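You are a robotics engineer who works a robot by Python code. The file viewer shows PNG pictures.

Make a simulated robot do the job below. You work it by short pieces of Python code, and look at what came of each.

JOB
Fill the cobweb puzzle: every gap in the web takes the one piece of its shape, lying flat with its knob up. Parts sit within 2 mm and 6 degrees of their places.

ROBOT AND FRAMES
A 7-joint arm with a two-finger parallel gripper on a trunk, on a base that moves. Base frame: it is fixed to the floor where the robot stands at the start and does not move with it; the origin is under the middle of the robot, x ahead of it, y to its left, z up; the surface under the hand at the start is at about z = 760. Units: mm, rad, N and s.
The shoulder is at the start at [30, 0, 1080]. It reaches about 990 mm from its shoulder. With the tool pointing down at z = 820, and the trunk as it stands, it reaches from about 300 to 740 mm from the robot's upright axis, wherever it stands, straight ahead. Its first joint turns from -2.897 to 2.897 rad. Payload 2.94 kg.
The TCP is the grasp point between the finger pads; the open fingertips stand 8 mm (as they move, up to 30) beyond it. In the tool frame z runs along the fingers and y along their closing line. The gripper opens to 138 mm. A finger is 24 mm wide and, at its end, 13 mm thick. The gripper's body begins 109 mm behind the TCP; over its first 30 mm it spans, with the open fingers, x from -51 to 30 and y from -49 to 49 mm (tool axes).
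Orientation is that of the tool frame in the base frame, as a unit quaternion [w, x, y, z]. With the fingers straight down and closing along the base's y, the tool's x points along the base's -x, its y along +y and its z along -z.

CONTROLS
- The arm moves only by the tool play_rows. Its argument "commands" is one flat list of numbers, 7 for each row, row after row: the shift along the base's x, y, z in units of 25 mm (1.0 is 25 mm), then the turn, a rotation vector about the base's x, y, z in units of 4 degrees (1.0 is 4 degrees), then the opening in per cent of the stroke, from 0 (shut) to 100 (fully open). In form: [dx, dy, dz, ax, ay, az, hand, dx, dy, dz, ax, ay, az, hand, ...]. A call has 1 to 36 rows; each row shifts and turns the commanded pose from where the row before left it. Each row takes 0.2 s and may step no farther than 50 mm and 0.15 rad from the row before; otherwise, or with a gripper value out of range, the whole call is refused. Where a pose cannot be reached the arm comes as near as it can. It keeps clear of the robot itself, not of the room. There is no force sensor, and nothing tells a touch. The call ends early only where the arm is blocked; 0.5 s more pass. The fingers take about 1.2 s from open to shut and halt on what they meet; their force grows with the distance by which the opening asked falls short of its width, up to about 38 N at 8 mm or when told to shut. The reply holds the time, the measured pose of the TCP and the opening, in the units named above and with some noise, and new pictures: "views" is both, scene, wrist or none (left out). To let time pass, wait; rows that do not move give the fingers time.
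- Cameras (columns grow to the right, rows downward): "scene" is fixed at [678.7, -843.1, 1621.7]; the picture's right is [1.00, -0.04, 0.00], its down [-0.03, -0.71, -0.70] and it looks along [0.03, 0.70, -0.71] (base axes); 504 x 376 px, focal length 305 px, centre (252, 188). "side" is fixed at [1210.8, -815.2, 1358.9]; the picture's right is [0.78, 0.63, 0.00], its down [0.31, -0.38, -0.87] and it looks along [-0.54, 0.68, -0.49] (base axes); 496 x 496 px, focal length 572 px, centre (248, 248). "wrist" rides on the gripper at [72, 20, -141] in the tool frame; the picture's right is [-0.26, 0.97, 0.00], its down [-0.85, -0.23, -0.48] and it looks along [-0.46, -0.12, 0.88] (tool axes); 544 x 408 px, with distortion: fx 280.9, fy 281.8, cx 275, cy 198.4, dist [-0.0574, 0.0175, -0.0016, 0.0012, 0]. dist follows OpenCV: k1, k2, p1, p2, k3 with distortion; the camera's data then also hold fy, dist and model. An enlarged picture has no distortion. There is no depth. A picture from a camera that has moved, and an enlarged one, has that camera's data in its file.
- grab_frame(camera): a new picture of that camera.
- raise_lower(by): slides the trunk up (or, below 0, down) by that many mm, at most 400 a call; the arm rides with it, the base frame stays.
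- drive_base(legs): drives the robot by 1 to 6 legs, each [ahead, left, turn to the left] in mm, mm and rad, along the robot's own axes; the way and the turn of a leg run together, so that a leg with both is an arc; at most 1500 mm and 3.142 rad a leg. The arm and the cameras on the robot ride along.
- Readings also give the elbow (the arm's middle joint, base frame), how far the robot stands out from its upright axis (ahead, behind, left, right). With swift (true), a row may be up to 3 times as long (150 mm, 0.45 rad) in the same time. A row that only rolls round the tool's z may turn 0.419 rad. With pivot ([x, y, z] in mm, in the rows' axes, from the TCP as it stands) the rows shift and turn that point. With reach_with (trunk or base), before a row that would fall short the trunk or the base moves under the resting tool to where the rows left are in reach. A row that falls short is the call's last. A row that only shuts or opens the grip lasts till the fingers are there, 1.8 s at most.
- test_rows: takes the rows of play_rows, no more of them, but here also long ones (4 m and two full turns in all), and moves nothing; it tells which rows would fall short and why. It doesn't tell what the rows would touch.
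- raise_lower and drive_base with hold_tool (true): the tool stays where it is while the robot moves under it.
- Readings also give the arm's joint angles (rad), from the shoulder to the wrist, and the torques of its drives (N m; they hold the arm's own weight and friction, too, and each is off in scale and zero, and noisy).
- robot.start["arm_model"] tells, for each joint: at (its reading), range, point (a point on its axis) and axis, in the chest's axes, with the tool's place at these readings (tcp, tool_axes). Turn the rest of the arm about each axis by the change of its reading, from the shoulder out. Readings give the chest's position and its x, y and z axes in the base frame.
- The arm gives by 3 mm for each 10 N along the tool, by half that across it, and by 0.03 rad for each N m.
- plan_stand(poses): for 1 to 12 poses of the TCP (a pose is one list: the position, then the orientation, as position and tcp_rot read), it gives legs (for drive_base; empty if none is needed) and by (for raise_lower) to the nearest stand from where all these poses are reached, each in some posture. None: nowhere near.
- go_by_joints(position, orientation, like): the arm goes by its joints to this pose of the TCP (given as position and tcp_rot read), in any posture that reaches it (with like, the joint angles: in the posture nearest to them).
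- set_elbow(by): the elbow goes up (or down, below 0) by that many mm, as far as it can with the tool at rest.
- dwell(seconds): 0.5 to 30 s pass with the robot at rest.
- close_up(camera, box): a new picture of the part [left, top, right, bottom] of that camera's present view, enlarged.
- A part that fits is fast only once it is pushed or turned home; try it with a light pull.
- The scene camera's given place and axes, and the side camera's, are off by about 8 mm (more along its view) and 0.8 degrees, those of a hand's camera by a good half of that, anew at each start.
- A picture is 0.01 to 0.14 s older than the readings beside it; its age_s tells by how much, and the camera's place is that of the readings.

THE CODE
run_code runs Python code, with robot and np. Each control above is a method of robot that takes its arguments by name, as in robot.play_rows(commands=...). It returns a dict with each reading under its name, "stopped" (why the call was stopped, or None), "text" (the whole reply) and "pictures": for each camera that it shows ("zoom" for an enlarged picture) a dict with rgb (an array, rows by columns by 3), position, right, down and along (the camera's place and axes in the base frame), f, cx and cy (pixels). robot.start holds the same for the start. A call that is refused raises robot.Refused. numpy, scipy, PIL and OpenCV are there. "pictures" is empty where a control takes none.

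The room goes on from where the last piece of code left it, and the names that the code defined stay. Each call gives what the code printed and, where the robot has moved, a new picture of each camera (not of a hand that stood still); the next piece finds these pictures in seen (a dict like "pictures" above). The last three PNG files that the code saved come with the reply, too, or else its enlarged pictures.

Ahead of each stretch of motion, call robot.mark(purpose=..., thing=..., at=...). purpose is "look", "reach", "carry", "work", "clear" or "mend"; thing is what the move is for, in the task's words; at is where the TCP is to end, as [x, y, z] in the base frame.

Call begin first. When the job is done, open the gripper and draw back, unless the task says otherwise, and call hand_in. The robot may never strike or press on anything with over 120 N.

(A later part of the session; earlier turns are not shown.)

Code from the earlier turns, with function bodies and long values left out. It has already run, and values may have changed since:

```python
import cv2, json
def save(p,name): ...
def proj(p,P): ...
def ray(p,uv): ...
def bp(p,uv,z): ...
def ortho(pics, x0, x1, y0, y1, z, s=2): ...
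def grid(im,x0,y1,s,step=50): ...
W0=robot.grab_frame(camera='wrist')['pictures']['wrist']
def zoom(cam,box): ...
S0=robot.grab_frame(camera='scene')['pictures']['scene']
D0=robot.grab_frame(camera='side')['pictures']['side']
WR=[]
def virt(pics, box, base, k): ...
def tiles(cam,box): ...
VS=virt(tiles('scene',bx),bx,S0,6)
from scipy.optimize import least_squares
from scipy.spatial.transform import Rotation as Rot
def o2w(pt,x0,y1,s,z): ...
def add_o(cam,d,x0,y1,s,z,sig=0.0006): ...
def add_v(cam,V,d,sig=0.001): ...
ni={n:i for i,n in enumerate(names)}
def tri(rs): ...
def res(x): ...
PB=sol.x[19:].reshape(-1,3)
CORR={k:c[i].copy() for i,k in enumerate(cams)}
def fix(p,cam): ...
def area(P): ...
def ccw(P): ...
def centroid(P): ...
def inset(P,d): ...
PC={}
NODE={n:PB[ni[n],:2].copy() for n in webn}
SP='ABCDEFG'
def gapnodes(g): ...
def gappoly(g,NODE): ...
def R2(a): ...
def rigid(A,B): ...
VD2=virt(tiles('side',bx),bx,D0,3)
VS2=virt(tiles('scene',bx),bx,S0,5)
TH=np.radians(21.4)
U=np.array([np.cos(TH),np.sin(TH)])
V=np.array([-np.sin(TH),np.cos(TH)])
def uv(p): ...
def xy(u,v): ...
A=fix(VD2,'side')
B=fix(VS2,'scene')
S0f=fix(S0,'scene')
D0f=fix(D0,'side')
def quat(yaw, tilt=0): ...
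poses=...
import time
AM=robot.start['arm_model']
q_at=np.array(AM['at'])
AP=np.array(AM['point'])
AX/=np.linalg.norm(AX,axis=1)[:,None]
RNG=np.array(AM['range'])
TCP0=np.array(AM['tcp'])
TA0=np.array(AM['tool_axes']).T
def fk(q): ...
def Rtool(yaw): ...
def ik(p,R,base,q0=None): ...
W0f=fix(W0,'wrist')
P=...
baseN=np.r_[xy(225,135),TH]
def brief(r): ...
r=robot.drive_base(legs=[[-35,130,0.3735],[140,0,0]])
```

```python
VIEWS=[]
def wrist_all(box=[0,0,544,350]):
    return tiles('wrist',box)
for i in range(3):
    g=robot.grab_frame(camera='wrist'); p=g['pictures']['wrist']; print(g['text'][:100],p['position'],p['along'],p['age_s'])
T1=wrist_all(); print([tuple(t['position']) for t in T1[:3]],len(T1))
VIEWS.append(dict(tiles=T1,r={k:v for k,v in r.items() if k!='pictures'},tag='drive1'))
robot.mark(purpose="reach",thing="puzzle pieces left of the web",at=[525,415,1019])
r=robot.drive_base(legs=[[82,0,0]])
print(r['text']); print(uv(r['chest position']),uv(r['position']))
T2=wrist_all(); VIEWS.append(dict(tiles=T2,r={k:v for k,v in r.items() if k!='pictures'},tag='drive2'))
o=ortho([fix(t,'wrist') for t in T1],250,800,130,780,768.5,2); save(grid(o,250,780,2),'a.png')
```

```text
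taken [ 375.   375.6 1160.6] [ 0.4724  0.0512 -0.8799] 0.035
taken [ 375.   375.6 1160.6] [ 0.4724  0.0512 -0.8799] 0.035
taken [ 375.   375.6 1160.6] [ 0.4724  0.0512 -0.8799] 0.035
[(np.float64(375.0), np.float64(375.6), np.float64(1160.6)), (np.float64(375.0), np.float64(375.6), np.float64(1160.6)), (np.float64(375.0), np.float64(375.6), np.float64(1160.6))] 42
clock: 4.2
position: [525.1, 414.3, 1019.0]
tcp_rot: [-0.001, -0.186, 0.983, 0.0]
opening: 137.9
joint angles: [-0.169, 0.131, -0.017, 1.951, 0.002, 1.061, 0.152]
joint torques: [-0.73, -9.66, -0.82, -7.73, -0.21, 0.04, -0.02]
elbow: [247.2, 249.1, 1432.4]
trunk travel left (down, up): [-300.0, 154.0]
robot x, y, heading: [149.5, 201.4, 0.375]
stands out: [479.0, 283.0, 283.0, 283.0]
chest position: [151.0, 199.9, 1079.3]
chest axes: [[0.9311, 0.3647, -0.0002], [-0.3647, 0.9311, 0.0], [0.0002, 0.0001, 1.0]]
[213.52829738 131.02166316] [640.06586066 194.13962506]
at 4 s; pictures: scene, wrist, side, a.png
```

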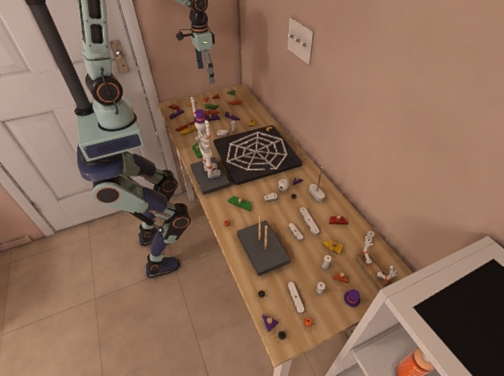

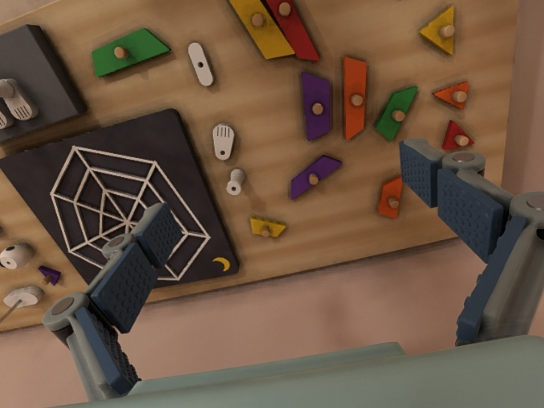

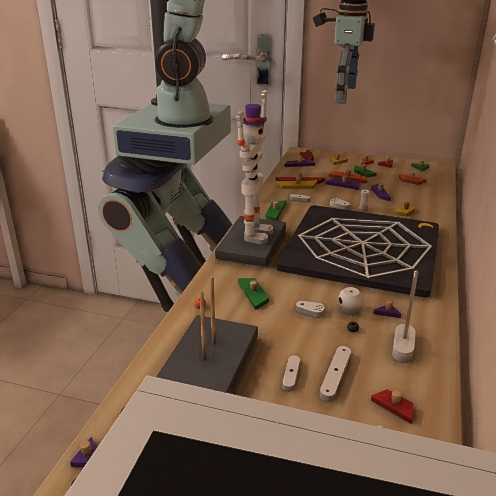

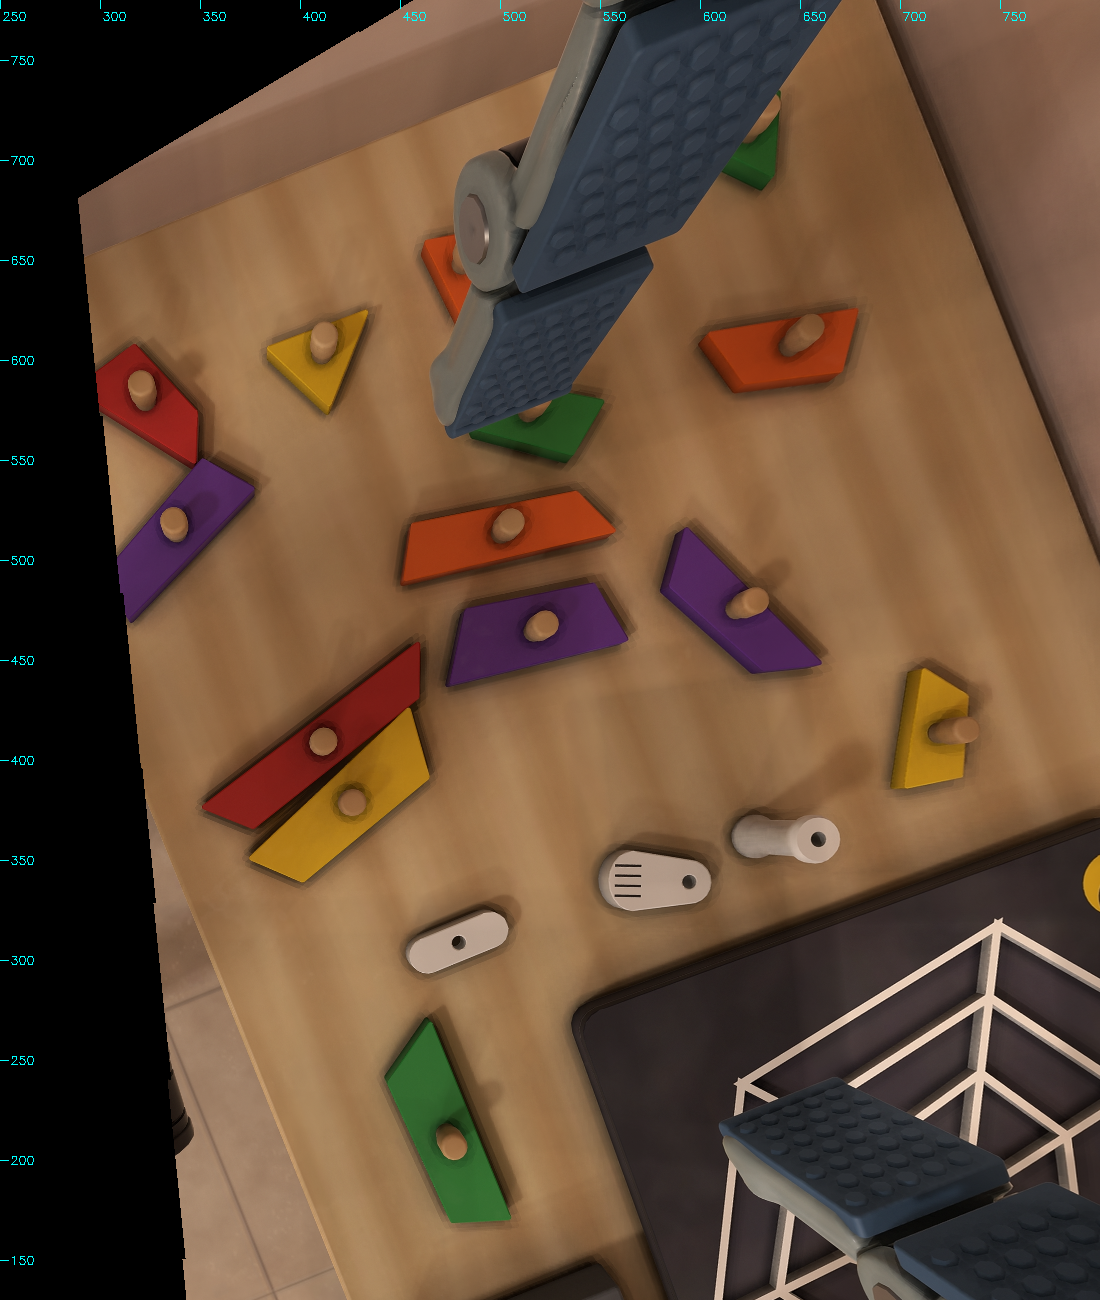

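```python
from scipy.ndimage import map_coordinates, gaussian_filter1d
def Rq(q): return Rot.from_quat([q[1],q[2],q[3],q[0]]).as_matrix()
def camR(p):
    M=np.stack([p['right'],p['down'],p['along']],1); u_,_,v_=np.linalg.svd(M); return u_@v_
Rt0=Rq(robot.start['tcp_rot']); print(Rt0.T@(W0['position']-robot.start['position']),Rt0.T@camR(W0))
for v in VIEWS:
    Rt=Rq(v['r']['tcp_rot']); print(Rt.T@(v['tiles'][0]['position']-v['r']['position']),(Rt.T@camR(v['tiles'][0])).round(4))
KZ=5.5; FV=281*KZ; CXV,CYV=1620.,1200.; WV,HV=3200,2200
def stitch(tl):
    img=np.zeros((HV,WV,3),np.uint8); best=np.zeros((HV,WV),np.float32)
    for p in tl:
        h,w=p['rgb'].shape[:2]; s=FV/p['f']
        M=np.array([[s,0,CXV-s*(p['cx']-.5)],[0,s,CYV-s*(p['cy']-.5)]])
        x0=max(int(M[0,2])-1,0); y0=max(int(M[1,2])-1,0); x1=min(int(M[0,2]+s*w)+2,WV); y1=min(int(M[1,2]+s*h)+2,HV)
        if x1<=x0 or y1<=y0: continue
        M2=M.copy(); M2[:,2]-=[x0,y0]
        im=cv2.warpAffine(p['rgb'],M2,(x1-x0,y1-y0),flags=cv2.INTER_CUBIC)
        yy,xx=np.mgrid[:h,:w]; wt=np.minimum(np.minimum(xx,w-1-xx),np.minimum(yy,h-1-yy)).astype(np.float32)-2
        wt=cv2.warpAffine(wt,M2,(x1-x0,y1-y0)); m=wt>best[y0:y1,x0:x1]
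        img[y0:y1,x0:x1][m]=im[m]; best[y0:y1,x0:x1][m]=wt[m]
    return img,best>0
print({k:(b if k!='rgb' else 0) for k,b in T1[0].items()}); print({k:(b if k!='rgb' else 0) for k,b in T1[20].items()})
im,m=stitch(T2); save(cv2.resize(im,None,fx=.42,fy=.42,interpolation=cv2.INTER_AREA),'a.png')
```

```text
[  72.8          18.61716248 -141.43751716] [[-0.26155775 -0.84810118 -0.46077318]
 [ 0.96518496 -0.23099049 -0.12272481]
 [-0.00235117 -0.47683097  0.87899186]]
[  72.91144066   18.35486059 -140.95024268] [[-0.2626 -0.8481 -0.4602]
 [ 0.9649 -0.2308 -0.1253]
 [ 0.     -0.4769  0.8789]]
[  70.40177822   20.91508723 -140.55421996] [[-2.635e-01 -8.470e-01 -4.617e-01]
 [ 9.646e-01 -2.310e-01 -1.269e-01]
 [ 8.000e-04 -4.788e-01  8.779e-01]]
{'position': array([ 375. ,  375.6, 1160.6]), 'right': array([-1.081e-01,  9.941e-01, -2.000e-04]), 'down': array([0.8747, 0.0952, 0.4752]), 'along': array([ 0.4724,  0.0512, -0.8799]), 'f': 1543.9, 'cx': 1589.0, 'cy': 1140.9, 'age_s': 0.035, 'rgb': 0}
{'position': array([ 375. ,  375.6, 1160.6]), 'right': array([-1.081e-01,  9.941e-01, -2.000e-04]), 'down': array([0.8747, 0.0952, 0.4752]), 'along': array([ 0.4724,  0.0512, -0.8799]), 'f': 1669.8, 'cx': 290.2, 'cy': 511.7, 'age_s': 0.035, 'rgb': 0}
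at 4 s; pictures: a.png
```

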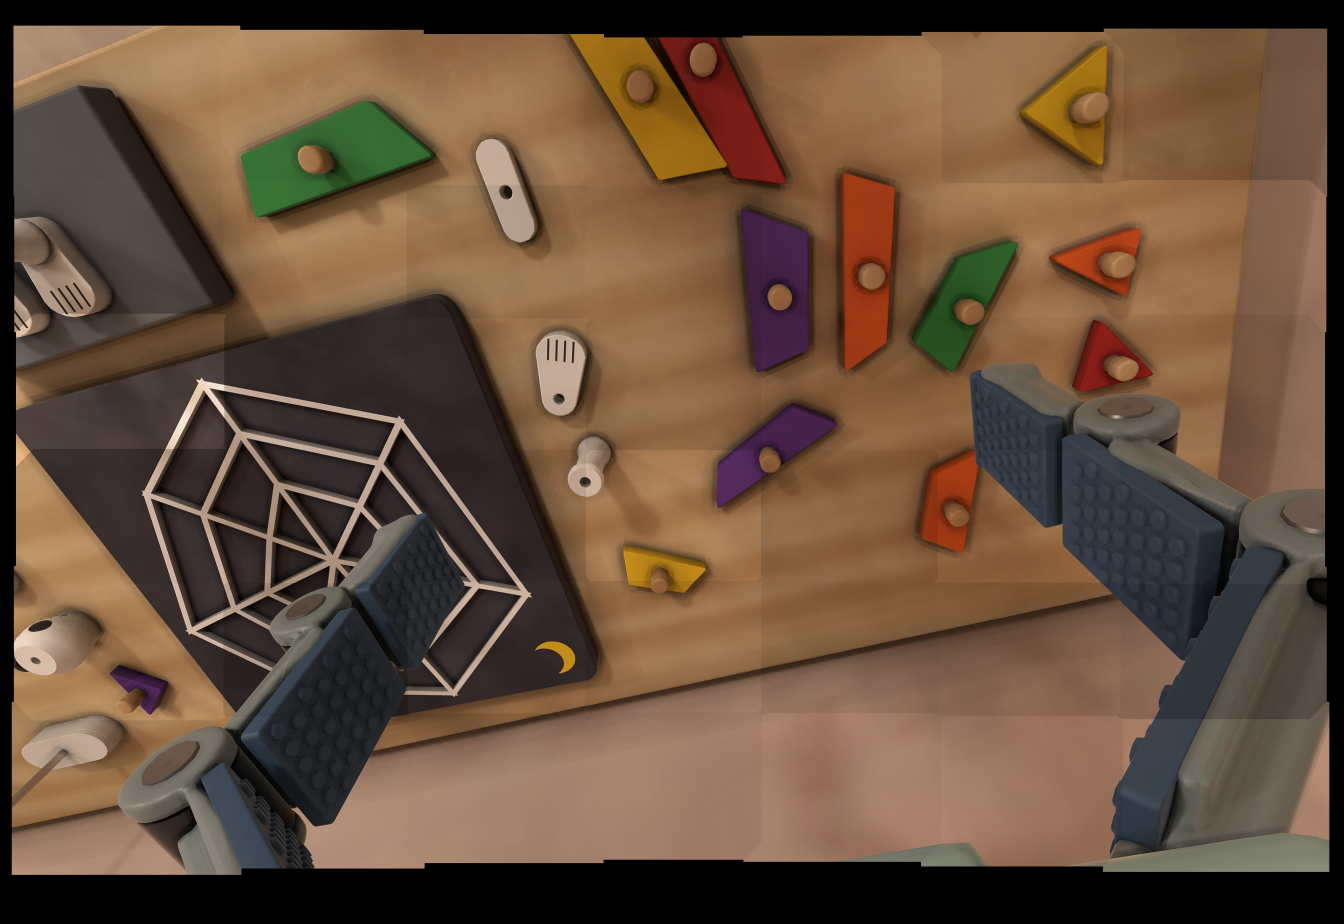

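```python
def stitch(tl):
    acc=np.zeros((HV,WV,3),np.float32); Wt=np.zeros((HV,WV),np.float32)
    for p in tl:
        h,w=p['rgb'].shape[:2]; s=FV/p['f']
        M=np.array([[s,0,CXV-s*(p['cx']-.5)],[0,s,CYV-s*(p['cy']-.5)]])
        x0=max(int(M[0,2])-1,0); y0=max(int(M[1,2])-1,0); x1=min(int(M[0,2]+s*w)+2,WV); y1=min(int(M[1,2]+s*h)+2,HV)
        if x1<=x0 or y1<=y0: continue
        M2=M.copy(); M2[:,2]-=[x0,y0]
        im=cv2.warpAffine(p['rgb'],M2,(x1-x0,y1-y0),flags=cv2.INTER_CUBIC)
        yy,xx=np.mgrid[:h,:w]; wt=np.clip(np.minimum(xx,w-1-xx)-2,0,45)*np.clip(np.minimum(yy,h-1-yy)-2,0,45)
        wt=cv2.warpAffine(wt.astype(np.float32),M2,(x1-x0,y1-y0))
        acc[y0:y1,x0:x1]+=im*wt[...,None]; Wt[y0:y1,x0:x1]+=wt
    return (acc/np.maximum(Wt,1e-6)[...,None]).clip(0,255).astype(np.uint8),Wt>1
MR=np.array([[-0.2622,-0.8481,-0.4604],[0.965,-0.2305,-0.1251],[0,-0.4771,0.8789]]); u_,_,v_=np.linalg.svd(MR); MR=u_@v_; MT=np.array([72.,20,-141])
def mkview(tl,r,tag,opening=None):
    img,ok=stitch(tl); Rc=camR(tl[0]); pc=np.array(tl[0]['position'])
    Rt=Rc@MR.T; return dict(img=img,ok=ok,Rt=Rt,pt=pc-Rt@MT,tag=tag,r={k:v for k,v in r.items() if k!='pictures'},open=r['opening'],d=np.zeros(6))
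HE=np.zeros(6)
def campose(v,he=None,d=None):
    he=HE if he is None else he; d=v['d'] if d is None else d
    Rt=Rot.from_rotvec(d[3:]).as_matrix()@v['Rt']; pt=v['pt']+d[:3]
    return pt+Rt@(MT+he[:3]),Rt@Rot.from_rotvec(he[3:]).as_matrix()@MR
def pj(cp,P):
    X=(np.asarray(P)-cp[0])@cp[1]; return np.stack([FV*X[...,0]/X[...,2]+CXV,FV*X[...,1]/X[...,2]+CYV],-1)
def bpv(cp,px,z):
    px=np.asarray(px,float); d=np.stack([(px[...,0]-CXV)/FV,(px[...,1]-CYV)/FV,np.ones(px.shape[:-1])],-1)@cp[1].T
    return cp[0]+d*((z-cp[0][2])/d[...,2])[...,None]
VW=[mkview(WR,robot.start,'start'),mkview(T1,VIEWS[0]['r'],'drive1'),mkview(T2,VIEWS[1]['r'],'drive2')]
for v in VW: print(v['pt'].round(2),v['r']['position'],Rot.from_matrix(v['Rt']@np.diag([-1,1,-1])).as_rotvec().round(4))
cw=CORR['wrist']; HE=np.r_[VW[0]['Rt'].T@cw[:3],VW[0]['Rt'].T@cw[3:]]
def gripmask(v):
    s=cv2.resize(v['img'],None,fx=.25,fy=.25,interpolation=cv2.INTER_AREA).astype(float)+1
    m=((s[...,2]>s[...,0]*1.05)&(s[...,1]>s[...,0]*1.0))|((s[...,1]>s[...,0]*0.86)&(s[...,2]>s[...,1]*0.75)&(s.sum(-1)>130)&(s.sum(-1)<480))
    m=cv2.morphologyEx(m.astype(np.uint8),cv2.MORPH_OPEN,np.ones((5,5),np.uint8)); m=cv2.morphologyEx(m,cv2.MORPH_CLOSE,np.ones((15,15),np.uint8)); m=cv2.dilate(m,np.ones((7,7),np.uint8))
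    return cv2.resize(m,(WV,HV),interpolation=cv2.INTER_NEAREST)>0
def prof(v,c,n,w):
    ts=np.arange(-w,w+.01,.5); tg=np.stack([-n[:,1],n[:,0]],1); out=0
    for a in (-2,0,2):
        p=(c[:,None]+n[:,None]*ts[None,:,None]+a*tg[:,None]).astype(np.float32)
        out=out+cv2.remap(v['img'],p[...,0],p[...,1],cv2.INTER_LINEAR).astype(float)/3
    pi=np.round(c[:,None]+n[:,None]*ts[None,:,None]).astype(int); ins=(pi[...,0]>2)&(pi[...,0]<WV-3)&(pi[...,1]>2)&(pi[...,1]<HV-3)
    ok=(ins&v['ok'][pi[...,1].clip(0,HV-1),pi[...,0].clip(0,WV-1)]).all(1)
    return ts,out,ok
def peak(g,i):
    a,b,c=g[i-1],g[i],g[i+1]; den=a-2*b+c
    return 0 if den>=0 else float(np.clip(.5*(a-c)/den,-1,1))
NN=sorted(NODE); nidx={n:i for i,n in enumerate(NN)}
BARS=[]
for i,a in enumerate(SP):
    b=SP[(i+1)%7]; BARS+=[('O',a+'1'),(a+'1',a+'2'),(a+'2',a+'3')]+[(a+str(r_),b+str(r_)) for r_ in (1,2,3)]
BI=np.array([[nidx[a],nidx[b]] for a,b in BARS])
WEB=dict(N=np.array([NODE[n] for n in NN]),z=776.,w=3.8)
def web_edges(v,search=2.0,excl=None,step=2.5):
    # top edges of the walls whose side face is hidden: bright to dark
    cp=campose(v); out=[]
    for bi,(ia,ib) in enumerate(BI):
        a,b=WEB['N'][ia],WEB['N'][ib]; L=np.linalg.norm(b-a); e=(b-a)/L
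        for sg in (1,-1):
            n=sg*np.array([-e[1],e[0]]); s=np.arange(10 if NN[ia]=='O' else 6,L-6,step); P=a+s[:,None]*e+n*WEB['w']/2
            outer=NN[ia][-1]=='3' and NN[ib][-1]=='3' and n@(a-WEB['N'][nidx['O']])>0
            if (cp[0][:2]-a)@n>0 and not outer: continue
            P3=np.c_[P,np.full(len(P),WEB['z'])]
            if (((P3-cp[0])@cp[1])[:,2]<60).any(): continue
            c=pj(cp,P3); t=pj(cp,P3+np.r_[e,0])-c; t/=np.linalg.norm(t,axis=1)[:,None]; nn=np.stack([-t[:,1],t[:,0]],1)
            sc=((pj(cp,P3+np.r_[n,0])-c)*nn).sum(1); nn*=np.sign(sc)[:,None]; sc=abs(sc)
            if sc.mean()<1.2: continue
            ts,pr,ok=prof(v,c,nn,np.ceil(search*sc.mean())+5); lum=pr.mean(-1); g=-gaussian_filter1d(lum,1.5,axis=1,order=1)
            for j in np.where(ok)[0]:
                i=8+np.argmax(g[j,8:-8]); cin=pr[j,i-7]; co=pr[j,i+7]
                if cin.mean()<95 or co.mean()>0.62*cin.mean() or not(0.72<cin[1]/cin[0]<0.92 and 0.58<cin[2]/cin[0]<0.86) or co[2]>co[0]*1.08+2: continue
                px=c[j]+nn[j]*(ts[i]+.5*peak(g[j],i))
                if excl is not None and excl[int(px[1]),int(px[0])]: continue
                out.append((bi,sg,px[0],px[1],sc[j]))
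    return np.array(out).reshape(-1,5)
def web_res(cp,E,N,z,w):
    bi=E[:,0].astype(int); a=N[BI[bi,0]]; b=N[BI[bi,1]]; e=b-a; e/=np.linalg.norm(e,axis=1)[:,None]; n=np.stack([-e[:,1],e[:,0]],1)*E[:,1:2]
    return ((bpv(cp,E[:,2:4],z)[:,:2]-a)*n).sum(1)-w/2
def draw(v,pts=(),lines=(),box=None,sc=0.45):
    im=v['img'].copy()
    for L,col in lines: cv2.polylines(im,[np.round(np.asarray(L)*16).astype(np.int32)],True,col,1,cv2.LINE_AA,4)
    for P,col in pts:
        for p in P: cv2.circle(im,(int(p[0]),int(p[1])),3,col,-1)
    if box is not None:
        l,t,r_,b=[int(x) for x in box]; im=im[max(t,0):b,max(l,0):r_]
    return cv2.resize(im,None,fx=sc,fy=sc,interpolation=cv2.INTER_AREA)
for v in VW:
    for s in (4,2,1):
        E=web_edges(v,s); f=lambda d:np.r_[web_res(campose(v,d=d),E,WEB['N'],WEB['z'],WEB['w'])/.3,d[:3]/1,d[3:]/.003]
        v['d']=least_squares(f,v['d'],loss='soft_l1').x
    v['E']=E; print(len(E),v['d'].round(4),np.median(abs(f(v['d'])))*.3)
save(draw(VW[2],[(VW[2]['E'][:,2:4],(0,255,0))],box=[200,800,1500,1800],sc=.9),'a.png')
```

```text
[ 426.76   61.   1019.62] [427.5, 62.0, 1019.2] [ 0.0003 -0.0003  0.0007]
[ 449.03  383.2  1019.44] [449.3, 385.1, 1019.5] [-0.      0.0022  0.3736]
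[ 526.55  415.55 1018.7 ] [525.1, 414.3, 1019.0] [-1.000e-03  1.000e-04  3.727e-01]
783 [ 1.1830e+00 -1.6610e+00 -2.3081e+00  2.8000e-03 -1.6000e-03  2.5000e-03] 0.19658616743061375
611 [-1.6506e+00 -1.7615e+00  1.9944e+00  3.4000e-03 -9.0000e-04  3.6000e-03] 0.25025904309086977
739 [-1.8132e+00 -2.7382e+00  2.9943e+00  2.9000e-03  2.5000e-03  2.6000e-03] 0.23037777404114346
at 4 s; pictures: a.png
```

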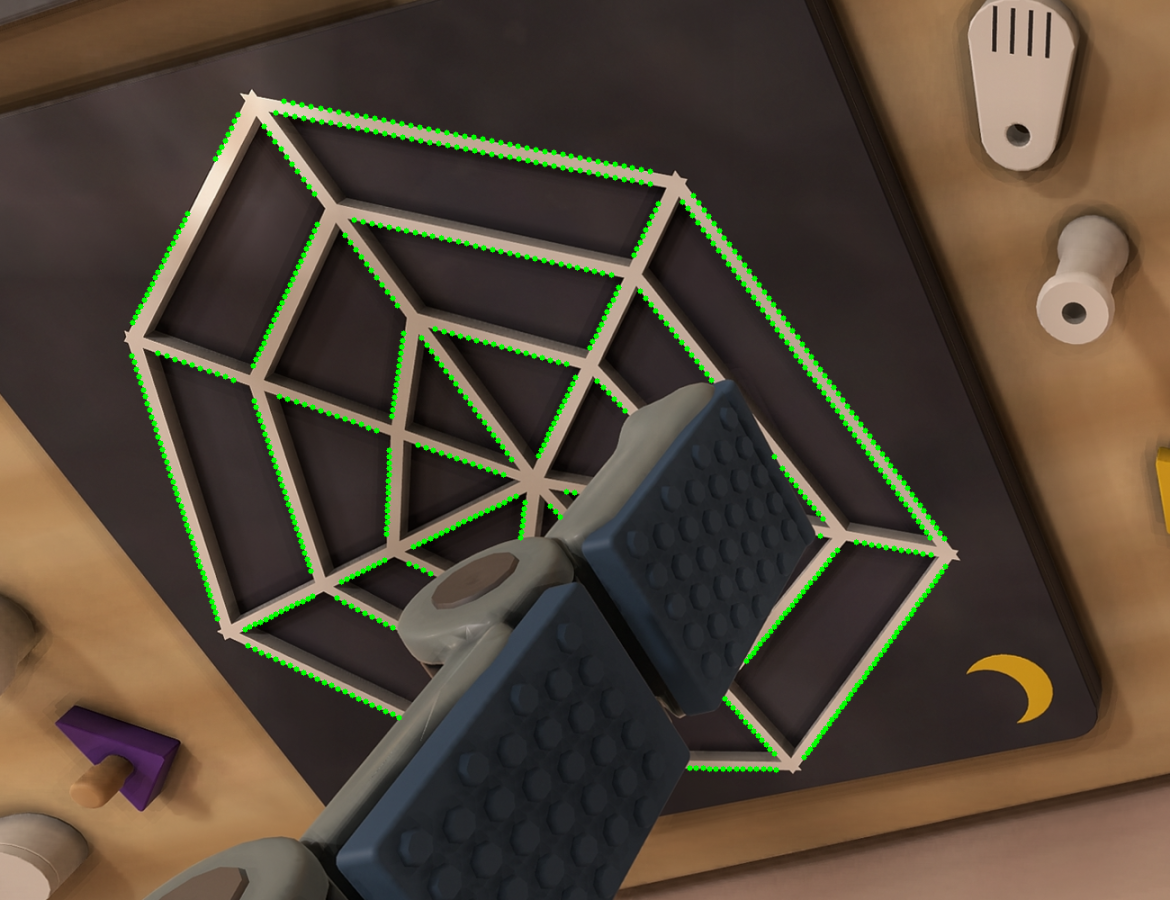

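```python
def chroma(c):
    c=np.asarray(c,float)+4; return np.stack([np.log(c[...,0]/c[...,1]),np.log(c[...,2]/c[...,1])],-1)
def iscol(c,col):
    ch=chroma(c); a,b=ch[...,0],ch[...,1]
    if col=='red': return (a>1.05)&(b>-0.5)
    if col=='orange': return (a>0.72)&(b<-0.5)
    if col=='yellow': return (a<0.72)&(a>0.1)&(b<-1.0)
    if col=='green': return (a<-0.2)&(b<-0.3)
    if col=='purple': return (a>0.33)&(b>0.36)
ZT=768.5; THK=9.0
def piece_edges(v,poly3,nrm,col,search=2.0,step=1.5,cp=None,thk=None):
    # poly3: top face corners (ccw from above), nrm: up normal. silhouettes only. rows: side, bottom?, px, py, scale
    cp=campose(v) if cp is None else cp; thk=THK if thk is None else thk; out=[]
    for i in range(len(poly3)):
        a,b=poly3[i],poly3[(i+1)%len(poly3)]; L=np.linalg.norm(b-a); e=(b-a)/L; n=np.cross(e,nrm)
        bot=(cp[0]-a)@n>0; s=np.arange(2.5,L-2.5,step); P3=a+s[:,None]*e-(nrm*thk if bot else 0)
        if len(s)==0 or (((P3-cp[0])@cp[1])[:,2]<60).any(): continue
        c=pj(cp,P3); t=pj(cp,P3+e)-c; t/=np.linalg.norm(t,axis=1)[:,None]; nn=np.stack([-t[:,1],t[:,0]],1)
        sc=((pj(cp,P3+n)-c)*nn).sum(1); nn*=np.sign(sc)[:,None]; sc=abs(sc)
        ts,pr,ok=prof(v,c,nn,np.ceil(search*sc.mean())+6); pr=gaussian_filter1d(pr,1.0,axis=1); ins=iscol(pr,col)
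        for j in np.where(ok)[0]:
            tr=np.where(ins[j,9:-11]&~ins[j,10:-10])[0]+9
            tr=[k for k in tr if ins[j,k-6:k].all() and not ins[j,k+2:k+9].any()]
            if not tr: continue
            k=min(tr,key=lambda k:abs(ts[k])); ci,co=pr[j,k-6],pr[j,k+7]
            if co[2]>co[0]*1.12+3 or (co[1]>co[0]*0.9 and co.mean()>55): continue   # finger
            d=co-ci
            if np.linalg.norm(d)<12: continue
            f=(pr[j,k-6:k+8]-ci)@d/(d@d); m=np.where((f[:-1]<.5)&(f[1:]>=.5))[0]
            if len(m)==0: continue
            m=m[0]; tt=ts[k-6+m]+.5*(.5-f[m])/(f[m+1]-f[m]); px=c[j]+nn[j]*tt
            out.append((i,bot,px[0],px[1],sc[j]))
    return np.array(out).reshape(-1,5)
def piece_res(cp,E,poly,zt,thk):
    i=E[:,0].astype(int); a=poly[i]; e=np.roll(poly,-1,0)[i]-a; e/=np.linalg.norm(e,axis=1)[:,None]; n=np.stack([e[:,1],-e[:,0]],1)
    return ((bpv(cp,E[:,2:4],zt-thk*E[:,1])[:,:2]-a)*n).sum(1)
UP=np.array([0,0,1.]); p3=lambda P,z:np.c_[P,np.full(len(P),z)]
INS=3.1
def gp(g,N=None):
    N=WEB['N'] if N is None else N
    return gappoly(g,{n:N[nidx[n]] for n in NN})
def shape(k,N=None,ins=None):
    G=inset(gp(PC[k]['gap'],N),INS if ins is None else ins); return G-centroid(G)
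for k in PC:
    th,t,e=rigid(shape(k),PC[k]['poly']); PC[k]['pose']=np.r_[t,th]
def ppoly(k,pose=None,N=None,ins=None):
    pose=PC[k]['pose'] if pose is None else pose
    return shape(k,N,ins)@R2(pose[2]).T+pose[:2]
for v in VW:
    v['PE']={}
    for k in PC:
        pose=PC[k]['pose'].copy()
        for s in (5,2.5,1.5):
            E=piece_edges(v,p3(ppoly(k,pose),ZT),UP,PC[k]['col'],s)
            if len(E)<25: break
            pose=least_squares(lambda x:np.r_[piece_res(campose(v),E,ppoly(k,x),ZT,THK)/.3,(x-PC[k]['pose'])/[5,5,.1]],pose,loss='soft_l1').x
        if len(E)>=25: v['PE'][k]=E; print(v['tag'],k,len(E),(pose-PC[k]['pose']).round(3),np.median(abs(piece_res(campose(v),E,ppoly(k,pose),ZT,THK))).round(2))
v=VW[1]; save(draw(v,[(E[:,2:4],(0,255,255)) for E in v['PE'].values()],box=[600,50,3000,1700],sc=.55),'a.png')
```

```text
start 14 115 [-0.086 -1.047  0.005] 0.12
start 15 157 [ 0.645 -0.628 -0.004] 0.33
start 16 149 [0.173 1.301 0.008] 0.26
start 18 33 [-1.484e+00  2.206e+00 -1.000e-03] 0.06
start 19 90 [-1.115  2.67   0.009] 0.4
drive1 1 34 [ 7.06e-01  2.09e+00 -1.00e-03] 0.02
drive1 3 47 [-2.692  3.078 -0.004] 0.3
drive1 4 81 [-2.562  2.16  -0.004] 0.47
drive1 5 92 [-2.623  2.093 -0.027] 0.43
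drive1 6 116 [-2.096  1.574  0.006] 0.45
drive1 7 60 [-0.078  0.916  0.002] 0.21
drive1 8 105 [0.289 2.244 0.005] 0.93
drive1 9 152 [0.018 1.568 0.004] 0.44
drive1 10 142 [0.429 1.083 0.007] 0.33
drive1 11 127 [0.584 0.451 0.011] 0.59
drive1 12 85 [ 0.778 -0.398  0.016] 0.45
drive1 13 188 [-1.295  0.325  0.003] 0.51
drive1 14 151 [-0.332 -0.313  0.003] 0.19
drive1 15 157 [ 0.012 -0.789 -0.001] 0.42
drive1 18 49 [-1.094  3.005  0.014] 0.14
drive2 2 73 [-1.861  2.691  0.03 ] 0.32
drive2 3 71 [-1.321  2.368  0.015] 0.27
drive2 4 81 [-2.172  3.094  0.01 ] 0.59
drive2 7 108 [-0.675  1.912 -0.011] 0.78
drive2 8 105 [0.692 2.46  0.02 ] 0.7
drive2 9 150 [-0.669  1.858  0.002] 0.48
drive2 10 142 [-0.191  1.544  0.004] 0.34
drive2 11 126 [2.283 0.172 0.008] 0.29
drive2 12 85 [ 0.917 -0.34   0.014] 0.26
drive2 13 114 [-0.5    1.775  0.007] 0.15
drive2 14 106 [0.053 1.067 0.007] 0.23
drive2 15 157 [-0.351 -0.352 -0.002] 0.33
drive2 17 58 [-0.98  -0.978 -0.019] 0.12
at 4 s; pictures: a.png
```

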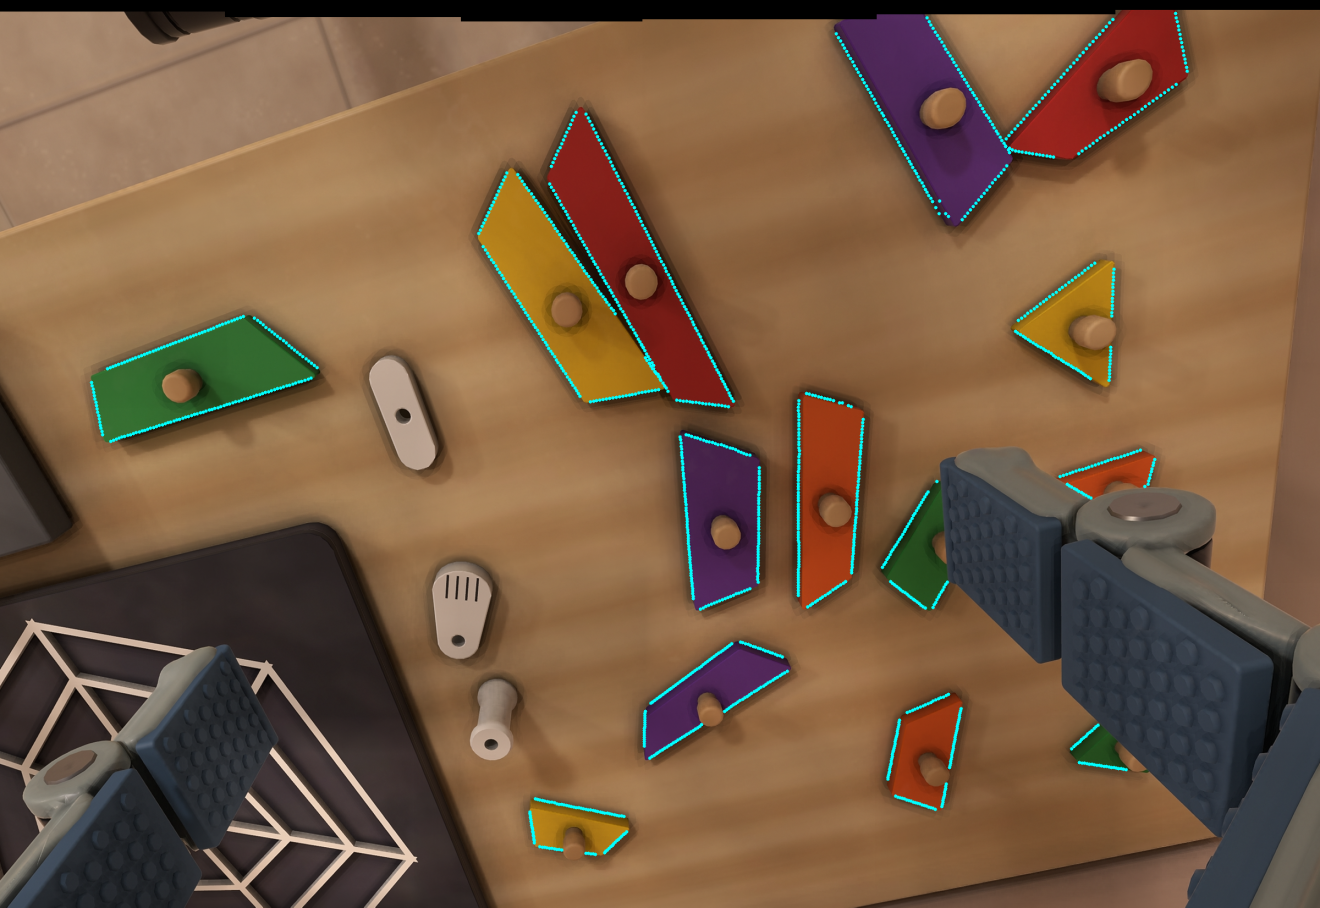

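```python
N0=WEB['N'].copy(); POSE0={k:PC[k]['pose'].copy() for k in PC}
from scipy.sparse import lil_matrix
def ba(views,sub=2,verbose=True):
    global HE,ZT,THK,INS
    ks=sorted({k for v in views for k in v['PE']}); nv=len(views)
    def unpack(x):
        return x[:6],x[6:50].reshape(-1,2),x[50],x[51],x[52],x[53],x[54],x[55:55+6*nv].reshape(-1,6),x[55+6*nv:].reshape(-1,3)
    def f(x):
        he,N,z,w,zt,thk,ins,D,PP=unpack(x); out=[he[:3]/3,he[3:]/.005,((N-N0)/3).ravel(),[(z-776)/3,(zt-768.5)/3,(thk-9)/1]]
        pol={k:ppoly(k,PP[i],N,ins) for i,k in enumerate(ks)}
        out.append(((PP-np.array([POSE0[k] for k in ks]))/[4,4,.05]).ravel())
        for v,d in zip(views,D):
            cp=campose(v,he,d); off=np.array(v['r']['position'])-v['pt']
            out+=[d[:3]/0.9,(d[:3]-off)/0.7,d[3:]/.0012]
            if len(v['E']): out.append(web_res(cp,v['E'][::sub],N,z,w)/.3)
            for k,E in v['PE'].items(): out.append(piece_res(cp,E[::sub],pol[k],zt,thk)/.4)
        return np.concatenate(out)
    x0=np.r_[HE,WEB['N'].ravel(),WEB['z'],WEB['w'],ZT,THK,INS,np.ravel([v['d'] for v in views]),np.ravel([PC[k]['pose'] for k in ks])]
    s=least_squares(f,x0,loss='soft_l1',x_scale='jac',max_nfev=25)
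    he,N,z,w,zt,thk,ins,D,PP=unpack(s.x); HE=he.copy(); WEB.update(N=N.copy(),z=z,w=w); ZT,THK,INS=zt,thk,ins
    for v,d in zip(views,D): v['d']=d.copy()
    for i,k in enumerate(ks): PC[k]['pose']=PP[i].copy()
    if verbose:
        sd=np.sqrt(np.diag(np.linalg.inv(s.jac.T@s.jac)))
        print('HE',he[:3].round(2),np.degrees(he[3:]).round(3),'sd',sd[:3].round(2),'z %.2f w %.2f zt %.2f thk %.2f ins %.2f'%(z,w,zt,thk,ins),'O',N[nidx['O']].round(2))
        for v in views:
            cp=campose(v); print(v['tag'],v['d'][:3].round(2),(v['d'][3:]*1e3).round(1),'web %.3f'%(np.median(abs(web_res(cp,v['E'],N,z,w))) if len(v['E']) else 0),{k:round(float(np.median(abs(piece_res(cp,E,ppoly(k),zt,thk)))),2) for k,E in v['PE'].items()})
t0=time.time(); ba(VW); print(time.time()-t0)
for v in VW:
    v['E']=web_edges(v,1.0)
    for k in list(v['PE']): v['PE'][k]=piece_edges(v,p3(ppoly(k),ZT),UP,PC[k]['col'],1.5)
    v['PE']={k:E for k,E in v['PE'].items() if len(E)>25}
ba(VW)
```

```text
HE [-0.48 -3.06  0.48] [0.24  0.233 0.455] sd [0.78 0.78 1.82] z 775.92 w 4.10 zt 769.07 thk 8.88 ins 2.64 O [729.02 183.01]
start [ 1.18  0.93 -0.3 ] [-0.7  1.1 -0.9] web 0.033 {14: 0.03, 15: 0.08, 16: 0.05, 18: 0.15, 19: 0.22}
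drive1 [-0.24  0.98 -0.2 ] [ 0.1 -1.7 -0.3] web 0.024 {1: 0.01, 3: 0.12, 4: 0.09, 5: 0.07, 6: 0.06, 7: 0.07, 8: 0.03, 9: 0.05, 10: 0.11, 11: 0.05, 12: 0.12, 13: 0.11, 14: 0.06, 15: 0.08, 18: 0.08}
drive2 [-1.   -1.33  0.45] [0.7 0.6 1. ] web 0.025 {2: 0.06, 3: 0.07, 4: 0.06, 7: 0.09, 8: 0.02, 9: 0.07, 10: 0.06, 11: 0.05, 12: 0.12, 13: 0.05, 14: 0.05, 15: 0.08, 17: 0.57}
20.506219148635864
HE [-0.4  -2.97  0.53] [0.251 0.223 0.456] sd [0.78 0.78 1.82] z 775.97 w 4.10 zt 769.06 thk 8.89 ins 2.64 O [729.02 183.03]
start [ 1.15  0.92 -0.29] [-0.6  1.1 -1. ] web 0.037 {14: 0.03, 15: 0.08, 16: 0.06, 18: 0.06, 19: 0.23}
drive1 [-0.23  0.96 -0.19] [ 0.1 -1.7 -0.2] web 0.024 {1: 0.02, 3: 0.04, 4: 0.1, 5: 0.08, 6: 0.06, 7: 0.08, 8: 0.03, 9: 0.07, 10: 0.11, 11: 0.06, 12: 0.12, 13: 0.11, 14: 0.05, 15: 0.06, 18: 0.09}
drive2 [-0.99 -1.31  0.44] [0.6 0.6 1. ] web 0.027 {2: 0.06, 3: 0.09, 4: 0.09, 7: 0.07, 8: 0.02, 9: 0.07, 10: 0.06, 11: 0.05, 12: 0.13, 13: 0.05, 14: 0.05, 15: 0.08, 17: 0.46}
at 4 s; pictures: none, as the robot has not moved
```

```python
Bv=fix(VS,'scene')
ax6=np.array([-0.1511,0.9885,0]); c6=np.array([428.1,61.7,1291.4])
for nm,px in (('face',(178,148)),('cable knob',(184,151))):
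    s=least_squares(lambda s:proj(Bv,c6+s[0]*ax6)-px,[0.]); print(nm,s.x,s.fun)
for nm,px in (('cam left',(65,337)),('cam bot',(96,370)),('cam top',(108,303))):
    d=ray(Bv,px); t=(81-Bv['position'][1])/d[1]; P=Bv['position']+t*d; print(nm,(427.5-P[0]).round(),(1019.4-P[2]).round())
def boxpts(x0,x1,y0,y1,z0,z1,st=8):
    g=[np.linspace(a,b,max(2,int(np.ceil((b-a)/st))+1)) for a,b in((x0,x1),(y0,y1),(z0,z1))]
    P=np.stack(np.meshgrid(*g,indexing='ij'),-1); m=np.zeros(P.shape[:3],bool); m[[0,-1]]=1; m[:,[0,-1]]=1; m[:,:,[0,-1]]=1
    return P[m]
TIP=30.
def fingerpts(o): 
    a=np.vstack([boxpts(-12,12,o/2,o/2+13,TIP-25,TIP,3),boxpts(-14,14,o/2,o/2+26,-60,TIP-30,8),boxpts(-14,14,0,48,-109,-60,10)]); return np.vstack([a,a*[1,-1,1]])
BODY=np.vstack([boxpts(-51,30,-49,49,-180,-109,12),boxpts(50,100,-5,45,-178,-125,10),boxpts(30,80,0,35,-190,-160,12),boxpts(-36,36,-36,36,-235,-180,12)])
OBS=[('skel body',490,538,-218,-88,760,1015),('skel hand L',503,524,-97,-53,990,1075),('skel hand R',503,524,-250,-205,990,1075),('skel head',483,545,-183,-121,1000,1067),('stand',455,570,-240,-65,760,784),
     ('back wall',948,1200,-1500,1500,0,2500),('left wall',-1500,1500,545,900,0,2500),('shelf',650,1200,-1400,-885,0,1060),('bone',708,732,93,117,760,810),('skull',732,776,-353,-309,760,802),
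     ('rod1',562,570,-524,-516,760,907),('rod2',562,570,-567,-559,760,907),('stand2',503,620,-630,-452,760,784),('rod3',851,861,-413,-403,760,907),('pelvis',836,876,-452,-365,760,792)]
def cvt(P): return np.c_[P[:,:2]@U,P[:,:2]@V,P[:,2]]
def boxdist(Q,b): return np.linalg.norm(np.maximum(np.maximum(np.array(b[1::2])-Q,Q-np.array(b[2::2])),0),axis=1)
def hand_clear(p,R,o):
    Q=cvt(np.vstack([fingerpts(o),BODY])@R.T+p); return min((boxdist(Q,b).min(),b[0]) for b in OBS)
def knob_clear(pxy,yaw,o,knobs):
    if len(knobs)==0: return 99
    Q=abs((np.array(knobs)-pxy)@R2(yaw)); return float((np.hypot(np.maximum(Q[:,0]-12,0),np.maximum(Q[:,1]-o/2-13,0))-7).min())
def wrap(a): return (a+np.pi)%(2*np.pi)-np.pi
for k in PC: PC[k]['dest']=centroid(gp(PC[k]['gap'])); PC[k]['turn']=wrap(-PC[k]['pose'][2])
BASE=np.r_[150.6,200.2,0.3735]
def azim(p,base): d=np.asarray(p)[:2]-base[:2]-30*np.array([np.cos(base[2]),np.sin(base[2])]); return np.arctan2(d[1],d[0])
def options(k,base,placed,left):
    out=[]; s=PC[k]['pose'][:2]; d=PC[k]['dest']
    for gy in np.radians(np.arange(-155,156,5)):
        g=azim(s,base)+gy
        for tn in (PC[k]['turn'],PC[k]['turn']-2*np.pi*np.sign(PC[k]['turn'])):
            if abs(tn)>np.radians(215) or abs(g+tn-azim(d,base))>np.radians(155): continue
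            c1=hand_clear(np.r_[s,802],Rtool(g),28)[0]; c2=hand_clear(np.r_[d,812],Rtool(g+tn),20)[0]
            k1=knob_clear(s,g,28,[PC[j]['pose'][:2] for j in left if j!=k]); k2=knob_clear(d,g+tn,20,[PC[j]['dest'] for j in placed if j!=k])
            out.append((g,g+tn,c1,c2,k1,k2))
    return np.array(out)
OPT={k:options(k,BASE,range(1,16),range(1,16)) for k in range(1,16)}
for k,O in OPT.items():
    ok=(O[:,2]>25)&(O[:,3]>25)&(O[:,4]>5)&(O[:,5]>3.5)
    print(k,PC[k]['gap'],'turn %.0f'%np.degrees(PC[k]['turn']),'ok g-TH:',np.degrees(O[ok,0]-TH).round().astype(int).tolist())
```

```text
face [-35.54984146] [9.20483299 0.73597605]
cable knob [-38.47968095] [3.00460388 0.24023481]
cam left 95.0 -158.0
cam bot 85.0 -140.0
cam top 68.0 -176.0
1 AB1 turn 59 ok g-TH: [62, 67, 72]
2 FG1 turn 148 ok g-TH: [-124, -29, -24, -19, 36, 41, 46, 51, 56, 61, 81, 86, 91, 96, 101, 106, 111, 116, 136, 141, 146, 151, 156, 161, 166, 171, 176, 181, 186]
3 CD1 turn -130 ok g-TH: [-31, -26, -21, -16, -11, -6, -1, 4, 24, 29, 34, 39, 44, 49, 54, 59, 64, 69, 74, 79, 84, 89, 94, 99, 104, 109, 114, 119, 124, 149, 154, 159, 164, 169, 174, 179, 184]
4 GA1 turn 15 ok g-TH: [-77, -57, -52, 103, 108, 113, 118]
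5 DE2 turn 35 ok g-TH: [-108, -38, -33, -28, -8, -3, 2, 7, 12, 17, 22, 27, 32, 37, 42, 47, 52, 57, 62, 67, 72, 77, 82, 87]
6 EF3 turn -81 ok g-TH: [-104, -99, -94, -89, -84, -79, -74, -69, -64, -59, -54, -49, -44, -39, -34, -29, -24, -19, -14, -9, -4, 1, 6, 11, 16, 21, 26, 31, 36, 41, 46, 146, 151, 156, 161, 166, 171, 176, 181, 186, 191, 196]
7 FG2 turn 92 ok g-TH: [-129, -124, -119, -114, -109, -104, -99, -94, -89, -84, -79, -74, -69, 21, 26, 31, 36]
8 AB2 turn -43 ok g-TH: [-126, -121, -116, -111, -106, -101, -96, -91, -86, -81, -76, -71, -66, -61, -56, -26, -21, -16, -11, -6, -1, 24, 29, 34, 39, 44, 49, 54, 59, 64, 69, 74, 79, 84, 89, 94, 99, 104, 109, 114, 119, 124, 154, 159, 164, 169, 174]
9 FG3 turn -109 ok g-TH: [-68, -63, -58, -53, -48, 42, 47, 52, 57, 62, 67, 72, 77, 82, 87, 92, 97, 102, 107]
10 CD3 turn 45 ok g-TH: [-140, -135, -130, -125, -120, -115, -110, -105, -100, -95, -90, -85, -80, -75, -70, -65, -60, -55, -50, -30, -25, -20, -15, -10, -5, 0, 5, 25, 30, 35, 40, 45, 50, 55, 60, 65, 70, 75, 80]
11 GA2 turn 78 ok g-TH: [-145, -140, -135, -130, -125, -20, -15, -10, -5, 0, 5, 10, 15, 20, 25, 30, 35, 40, 45, 50, 55]
12 CD2 turn 154 ok g-TH: [-131, -126, -121, -116, -111, -106, -81, -76, -71, -66, -61, -56, -51, -46, -41, -36, -31, 44, 49, 54, 59, 64, 69, 74, 99, 104, 109, 114, 119, 124, 129, 134, 139, 144, 149, 154]
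13 GA3 turn -6 ok g-TH: [-116, -111, -106, -101, -96, -91, -86, -81, -76, -71, -66, -61, -56, -51, -46, 64, 69, 74, 79, 84, 89, 94, 99, 104, 109, 114, 119, 124, 129, 134]
14 AB3 turn -73 ok g-TH: [58, 63, 68, 73, 78, 83, 88, 93, 98, 103, 108, 113, 118, 123, 128, 133]
15 DE3 turn -112 ok g-TH: [-16, -11, -6, -1, 4, 9, 14, 44, 49, 54]
at 4 s; pictures: none, as the robot has not moved
```

```python
import random
def annotate(k,O,ks,kmin=5.0):
    L=[]
    for g,p_,c1,c2,_,_ in O:
        if c1<25 or c2<28: continue
        bs=frozenset(j for j in ks if j!=k and knob_clear(PC[k]['pose'][:2],g,28,[PC[j]['pose'][:2]])<7)
        bd=frozenset(j for j in range(1,22) if j!=k and knob_clear(PC[k]['dest'],p_,20,[PC[j]['dest']])<kmin)
        L.append((g,p_,bs,bd,min(c1,c2)))
    return L
def evalorder(order,AN,base,y0,done=()):
    placed=set(done); left=set(order); cost=np.array([0.]); prevy=np.array([y0]); back=[]
    for n_,k in enumerate(order):
        left.discard(k); L=[o for o in AN[k] if not(o[2]&left) and not(o[3]&placed)]
        if not L: return 1e3-n_,None
        g=np.array([o[0] for o in L]); p_=np.array([o[1] for o in L]); cl=np.array([o[4] for o in L])
        own=0.25*((g-azim(PC[k]['pose'],base))**2+(p_-azim(PC[k]['dest'],base))**2)+0.5*abs(p_-g)+np.maximum(45-cl,0)*.03
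        M=cost[:,None]+0.5*abs(g[None]-prevy[:,None])+0.3*(g[None]-prevy[:,None])**2; a=M.argmin(0); cost=M.min(0)+own; prevy=p_; back.append((a,L)); placed.add(k)
    i=int(cost.argmin()); c=cost[i]; sol=[]
    for a,L in back[::-1]: sol.append(L[i]); i=a[i]
    return c,sol[::-1]
AN={k:annotate(k,OPT[k],range(1,16)) for k in OPT}
random.seed(1); order=[10,4,1,2,3,11,12,8,7,9,5,6,14,13,15]; cur,_=evalorder(order,AN,BASE,TH); best=(cur,order[:])
for it in range(5000):
    o2=order[:]; i,j=random.sample(range(1,15),2); o2.insert(j,o2.pop(i)); c,_=evalorder(o2,AN,BASE,TH)
    if c<cur or random.random()<np.exp((cur-c)/(0.4*(1-it/5000)+1e-3)):
        order,cur=o2,c
        if c<best[0]: best=(c,o2[:])
ORDER=best[1]; c,sol=evalorder(ORDER,AN,BASE,TH); print(c)
for k,o in zip(ORDER,sol):
    PC[k]['g']=o[0]; PC[k]['tn']=o[1]-o[0]; print(k,PC[k]['col'],PC[k]['gap'],np.degrees(o[0]-TH).round(),np.degrees(o[1]-TH).round(),round(o[4]))
```

```text
19.646392472319814
10 purple CD3 0.0 45.0 74
14 yellow AB3 58.0 -15.0 52
1 green AB1 -13.0 46.0 43
8 orange AB2 44.0 1.0 55
13 red GA3 4.0 -2.0 59
5 red DE2 -3.0 32.0 73
6 purple EF3 31.0 -50.0 49
7 green FG2 -34.0 58.0 45
3 orange CD1 59.0 -72.0 49
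12 yellow CD2 -71.0 84.0 48
9 orange FG3 82.0 -27.0 50
4 yellow GA1 -27.0 -12.0 48
11 purple GA2 -15.0 62.0 62
15 green DE3 54.0 -58.0 29
2 red FG1 -19.0 128.0 38
at 4 s; pictures: none, as the robot has not moved
```

```python
def ramp(t,T,a):
    # 0..1 over T rows, with soft ends of a rows
    a=min(a,T/2); tt=np.linspace(0,T,400); w=np.minimum(np.minimum(tt,T-tt)/a,1); w=0.5-0.5*np.cos(np.pi*w); c=np.r_[0,np.cumsum((w[1:]+w[:-1])/2)]
    return np.interp(t,tt,c/c[-1])
def path(p0,y0,p1,y1,zm=None,via=None,t1=2,t2=2,Tu=5,Td=5,vmax=44,wmax=0.14,Tmin=3):
    p0=np.array(p0,float); p1=np.array(p1,float)
    if zm is None: t1=0
    for T in range(Tmin,37):
        Th=T-t1-t2
        if Th<2 or (zm is not None and T<Tu+Td-1): continue
        t=np.arange(T+1.); s=ramp(t-t1,Th,3)[:,None]
        c=(p0[:2]+p1[:2])/2 if via is None else 2*np.array(via)-(p0[:2]+p1[:2])/2
        XY=(1-s)**2*p0[:2]+2*s*(1-s)*c+s**2*p1[:2]; Y=y0+(y1-y0)*ramp(t-t1,Th,2)
        Z=p0[2]+(p1[2]-p0[2])*ramp(t,T,3) if zm is None else p0[2]+(zm-p0[2])*ramp(t,Tu,2)+(p1[2]-zm)*ramp(t-(T-Td),Td,2.5)
        P=np.c_[XY,Z]
        if np.linalg.norm(np.diff(P,axis=0),axis=1).max()<=vmax and abs(np.diff(Y)).max()<=wmax: return P,Y
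    raise Exception('too long')
def torows(P,Y,op):
    op=np.broadcast_to(op,(len(P)-1,)); d=np.diff(P,axis=0)/25; a=np.degrees(np.diff(Y))/4
    return np.c_[d,np.zeros((len(d),2)),a,np.asarray(op)/138*100]
LOG=[]
def play(rows,views='none'):
    global r,CP,CY
    rows=np.asarray(rows,float).reshape(-1,7)
    r=robot.play_rows(commands=[float(x) for x in rows.ravel()],views=views)
    CP=CP+rows[:,:3].sum(0)*25; CY=CY+np.radians(rows[:,5].sum()*4)
    rv=Rot.from_matrix(Rq(r['tcp_rot'])@Rtool(CY).T).as_rotvec()
    LOG.append(dict(CP=CP.copy(),CY=CY,r={k:v for k,v in r.items() if k!='pictures'}))
    print('t',r['clock'],'stop',r['stopped'],'cmd',CP.round(1),'meas-cmd',(r['position']-CP).round(1),(rv*1e3).round(0),'open',r['opening'],'q',r['joint angles'],'chest z',r['chest position'][2])
    if r['stopped']: print(r['text'])
    return r
def look(tag,box=[0,0,544,350]):
    v=mkview(tiles('wrist',box),r,tag); v['CP']=CP.copy(); v['CY']=CY; v['E']=np.zeros((0,5)); v['PE']={}; return v
CP=VW[2]['pt']+VW[2]['d'][:3]; CY=0.3735; print(CP)
k=10; tgt=np.r_[PC[k]['pose'][:2],838]
P,Y=path(CP,CY,tgt,PC[k]['g'],t2=1,vmax=35); print(len(P))
robot.mark(purpose="reach",thing="purple trapezoid piece",at=[float(x) for x in np.r_[tgt[:2],802]])
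play(torows(P,Y,np.maximum(np.linspace(120,-20,len(P)-1),28)))
v=look('h10'); save(draw(v,sc=.42),'a.png')
D1=robot.grab_frame(camera='side')['pictures']['side']; c=proj(fix(D1,'side'),CP); bx=[c[0]-41,c[1]-41,c[0]+42,c[1]+42]; ZD=zoom('side',bx)
c=proj(S0f,CP); ZS=zoom('scene',[c[0]-42,c[1]-31,c[0]+42,c[1]+32])
save(np.hstack([cv2.resize(ZD['rgb'],None,fx=1.4,fy=1.4),cv2.resize(cv2.copyMakeBorder(ZS['rgb'],0,120,0,0,0),None,fx=1.4,fy=1.4)]),'b.png')
```

```text
[ 525.5657689   414.24266619 1019.13514118]
10
t 6.3 stop None cmd [518.3 465.  838. ] meas-cmd [ 2.   0.5 -1.1] [-2.  2. -2.] open 28.5 q [-0.253, 0.497, 0.016, 2.047, -0.014, 0.602, 0.272] chest z 1079.3
at 6 s; pictures: scene, wrist, side, a.png, b.png
```

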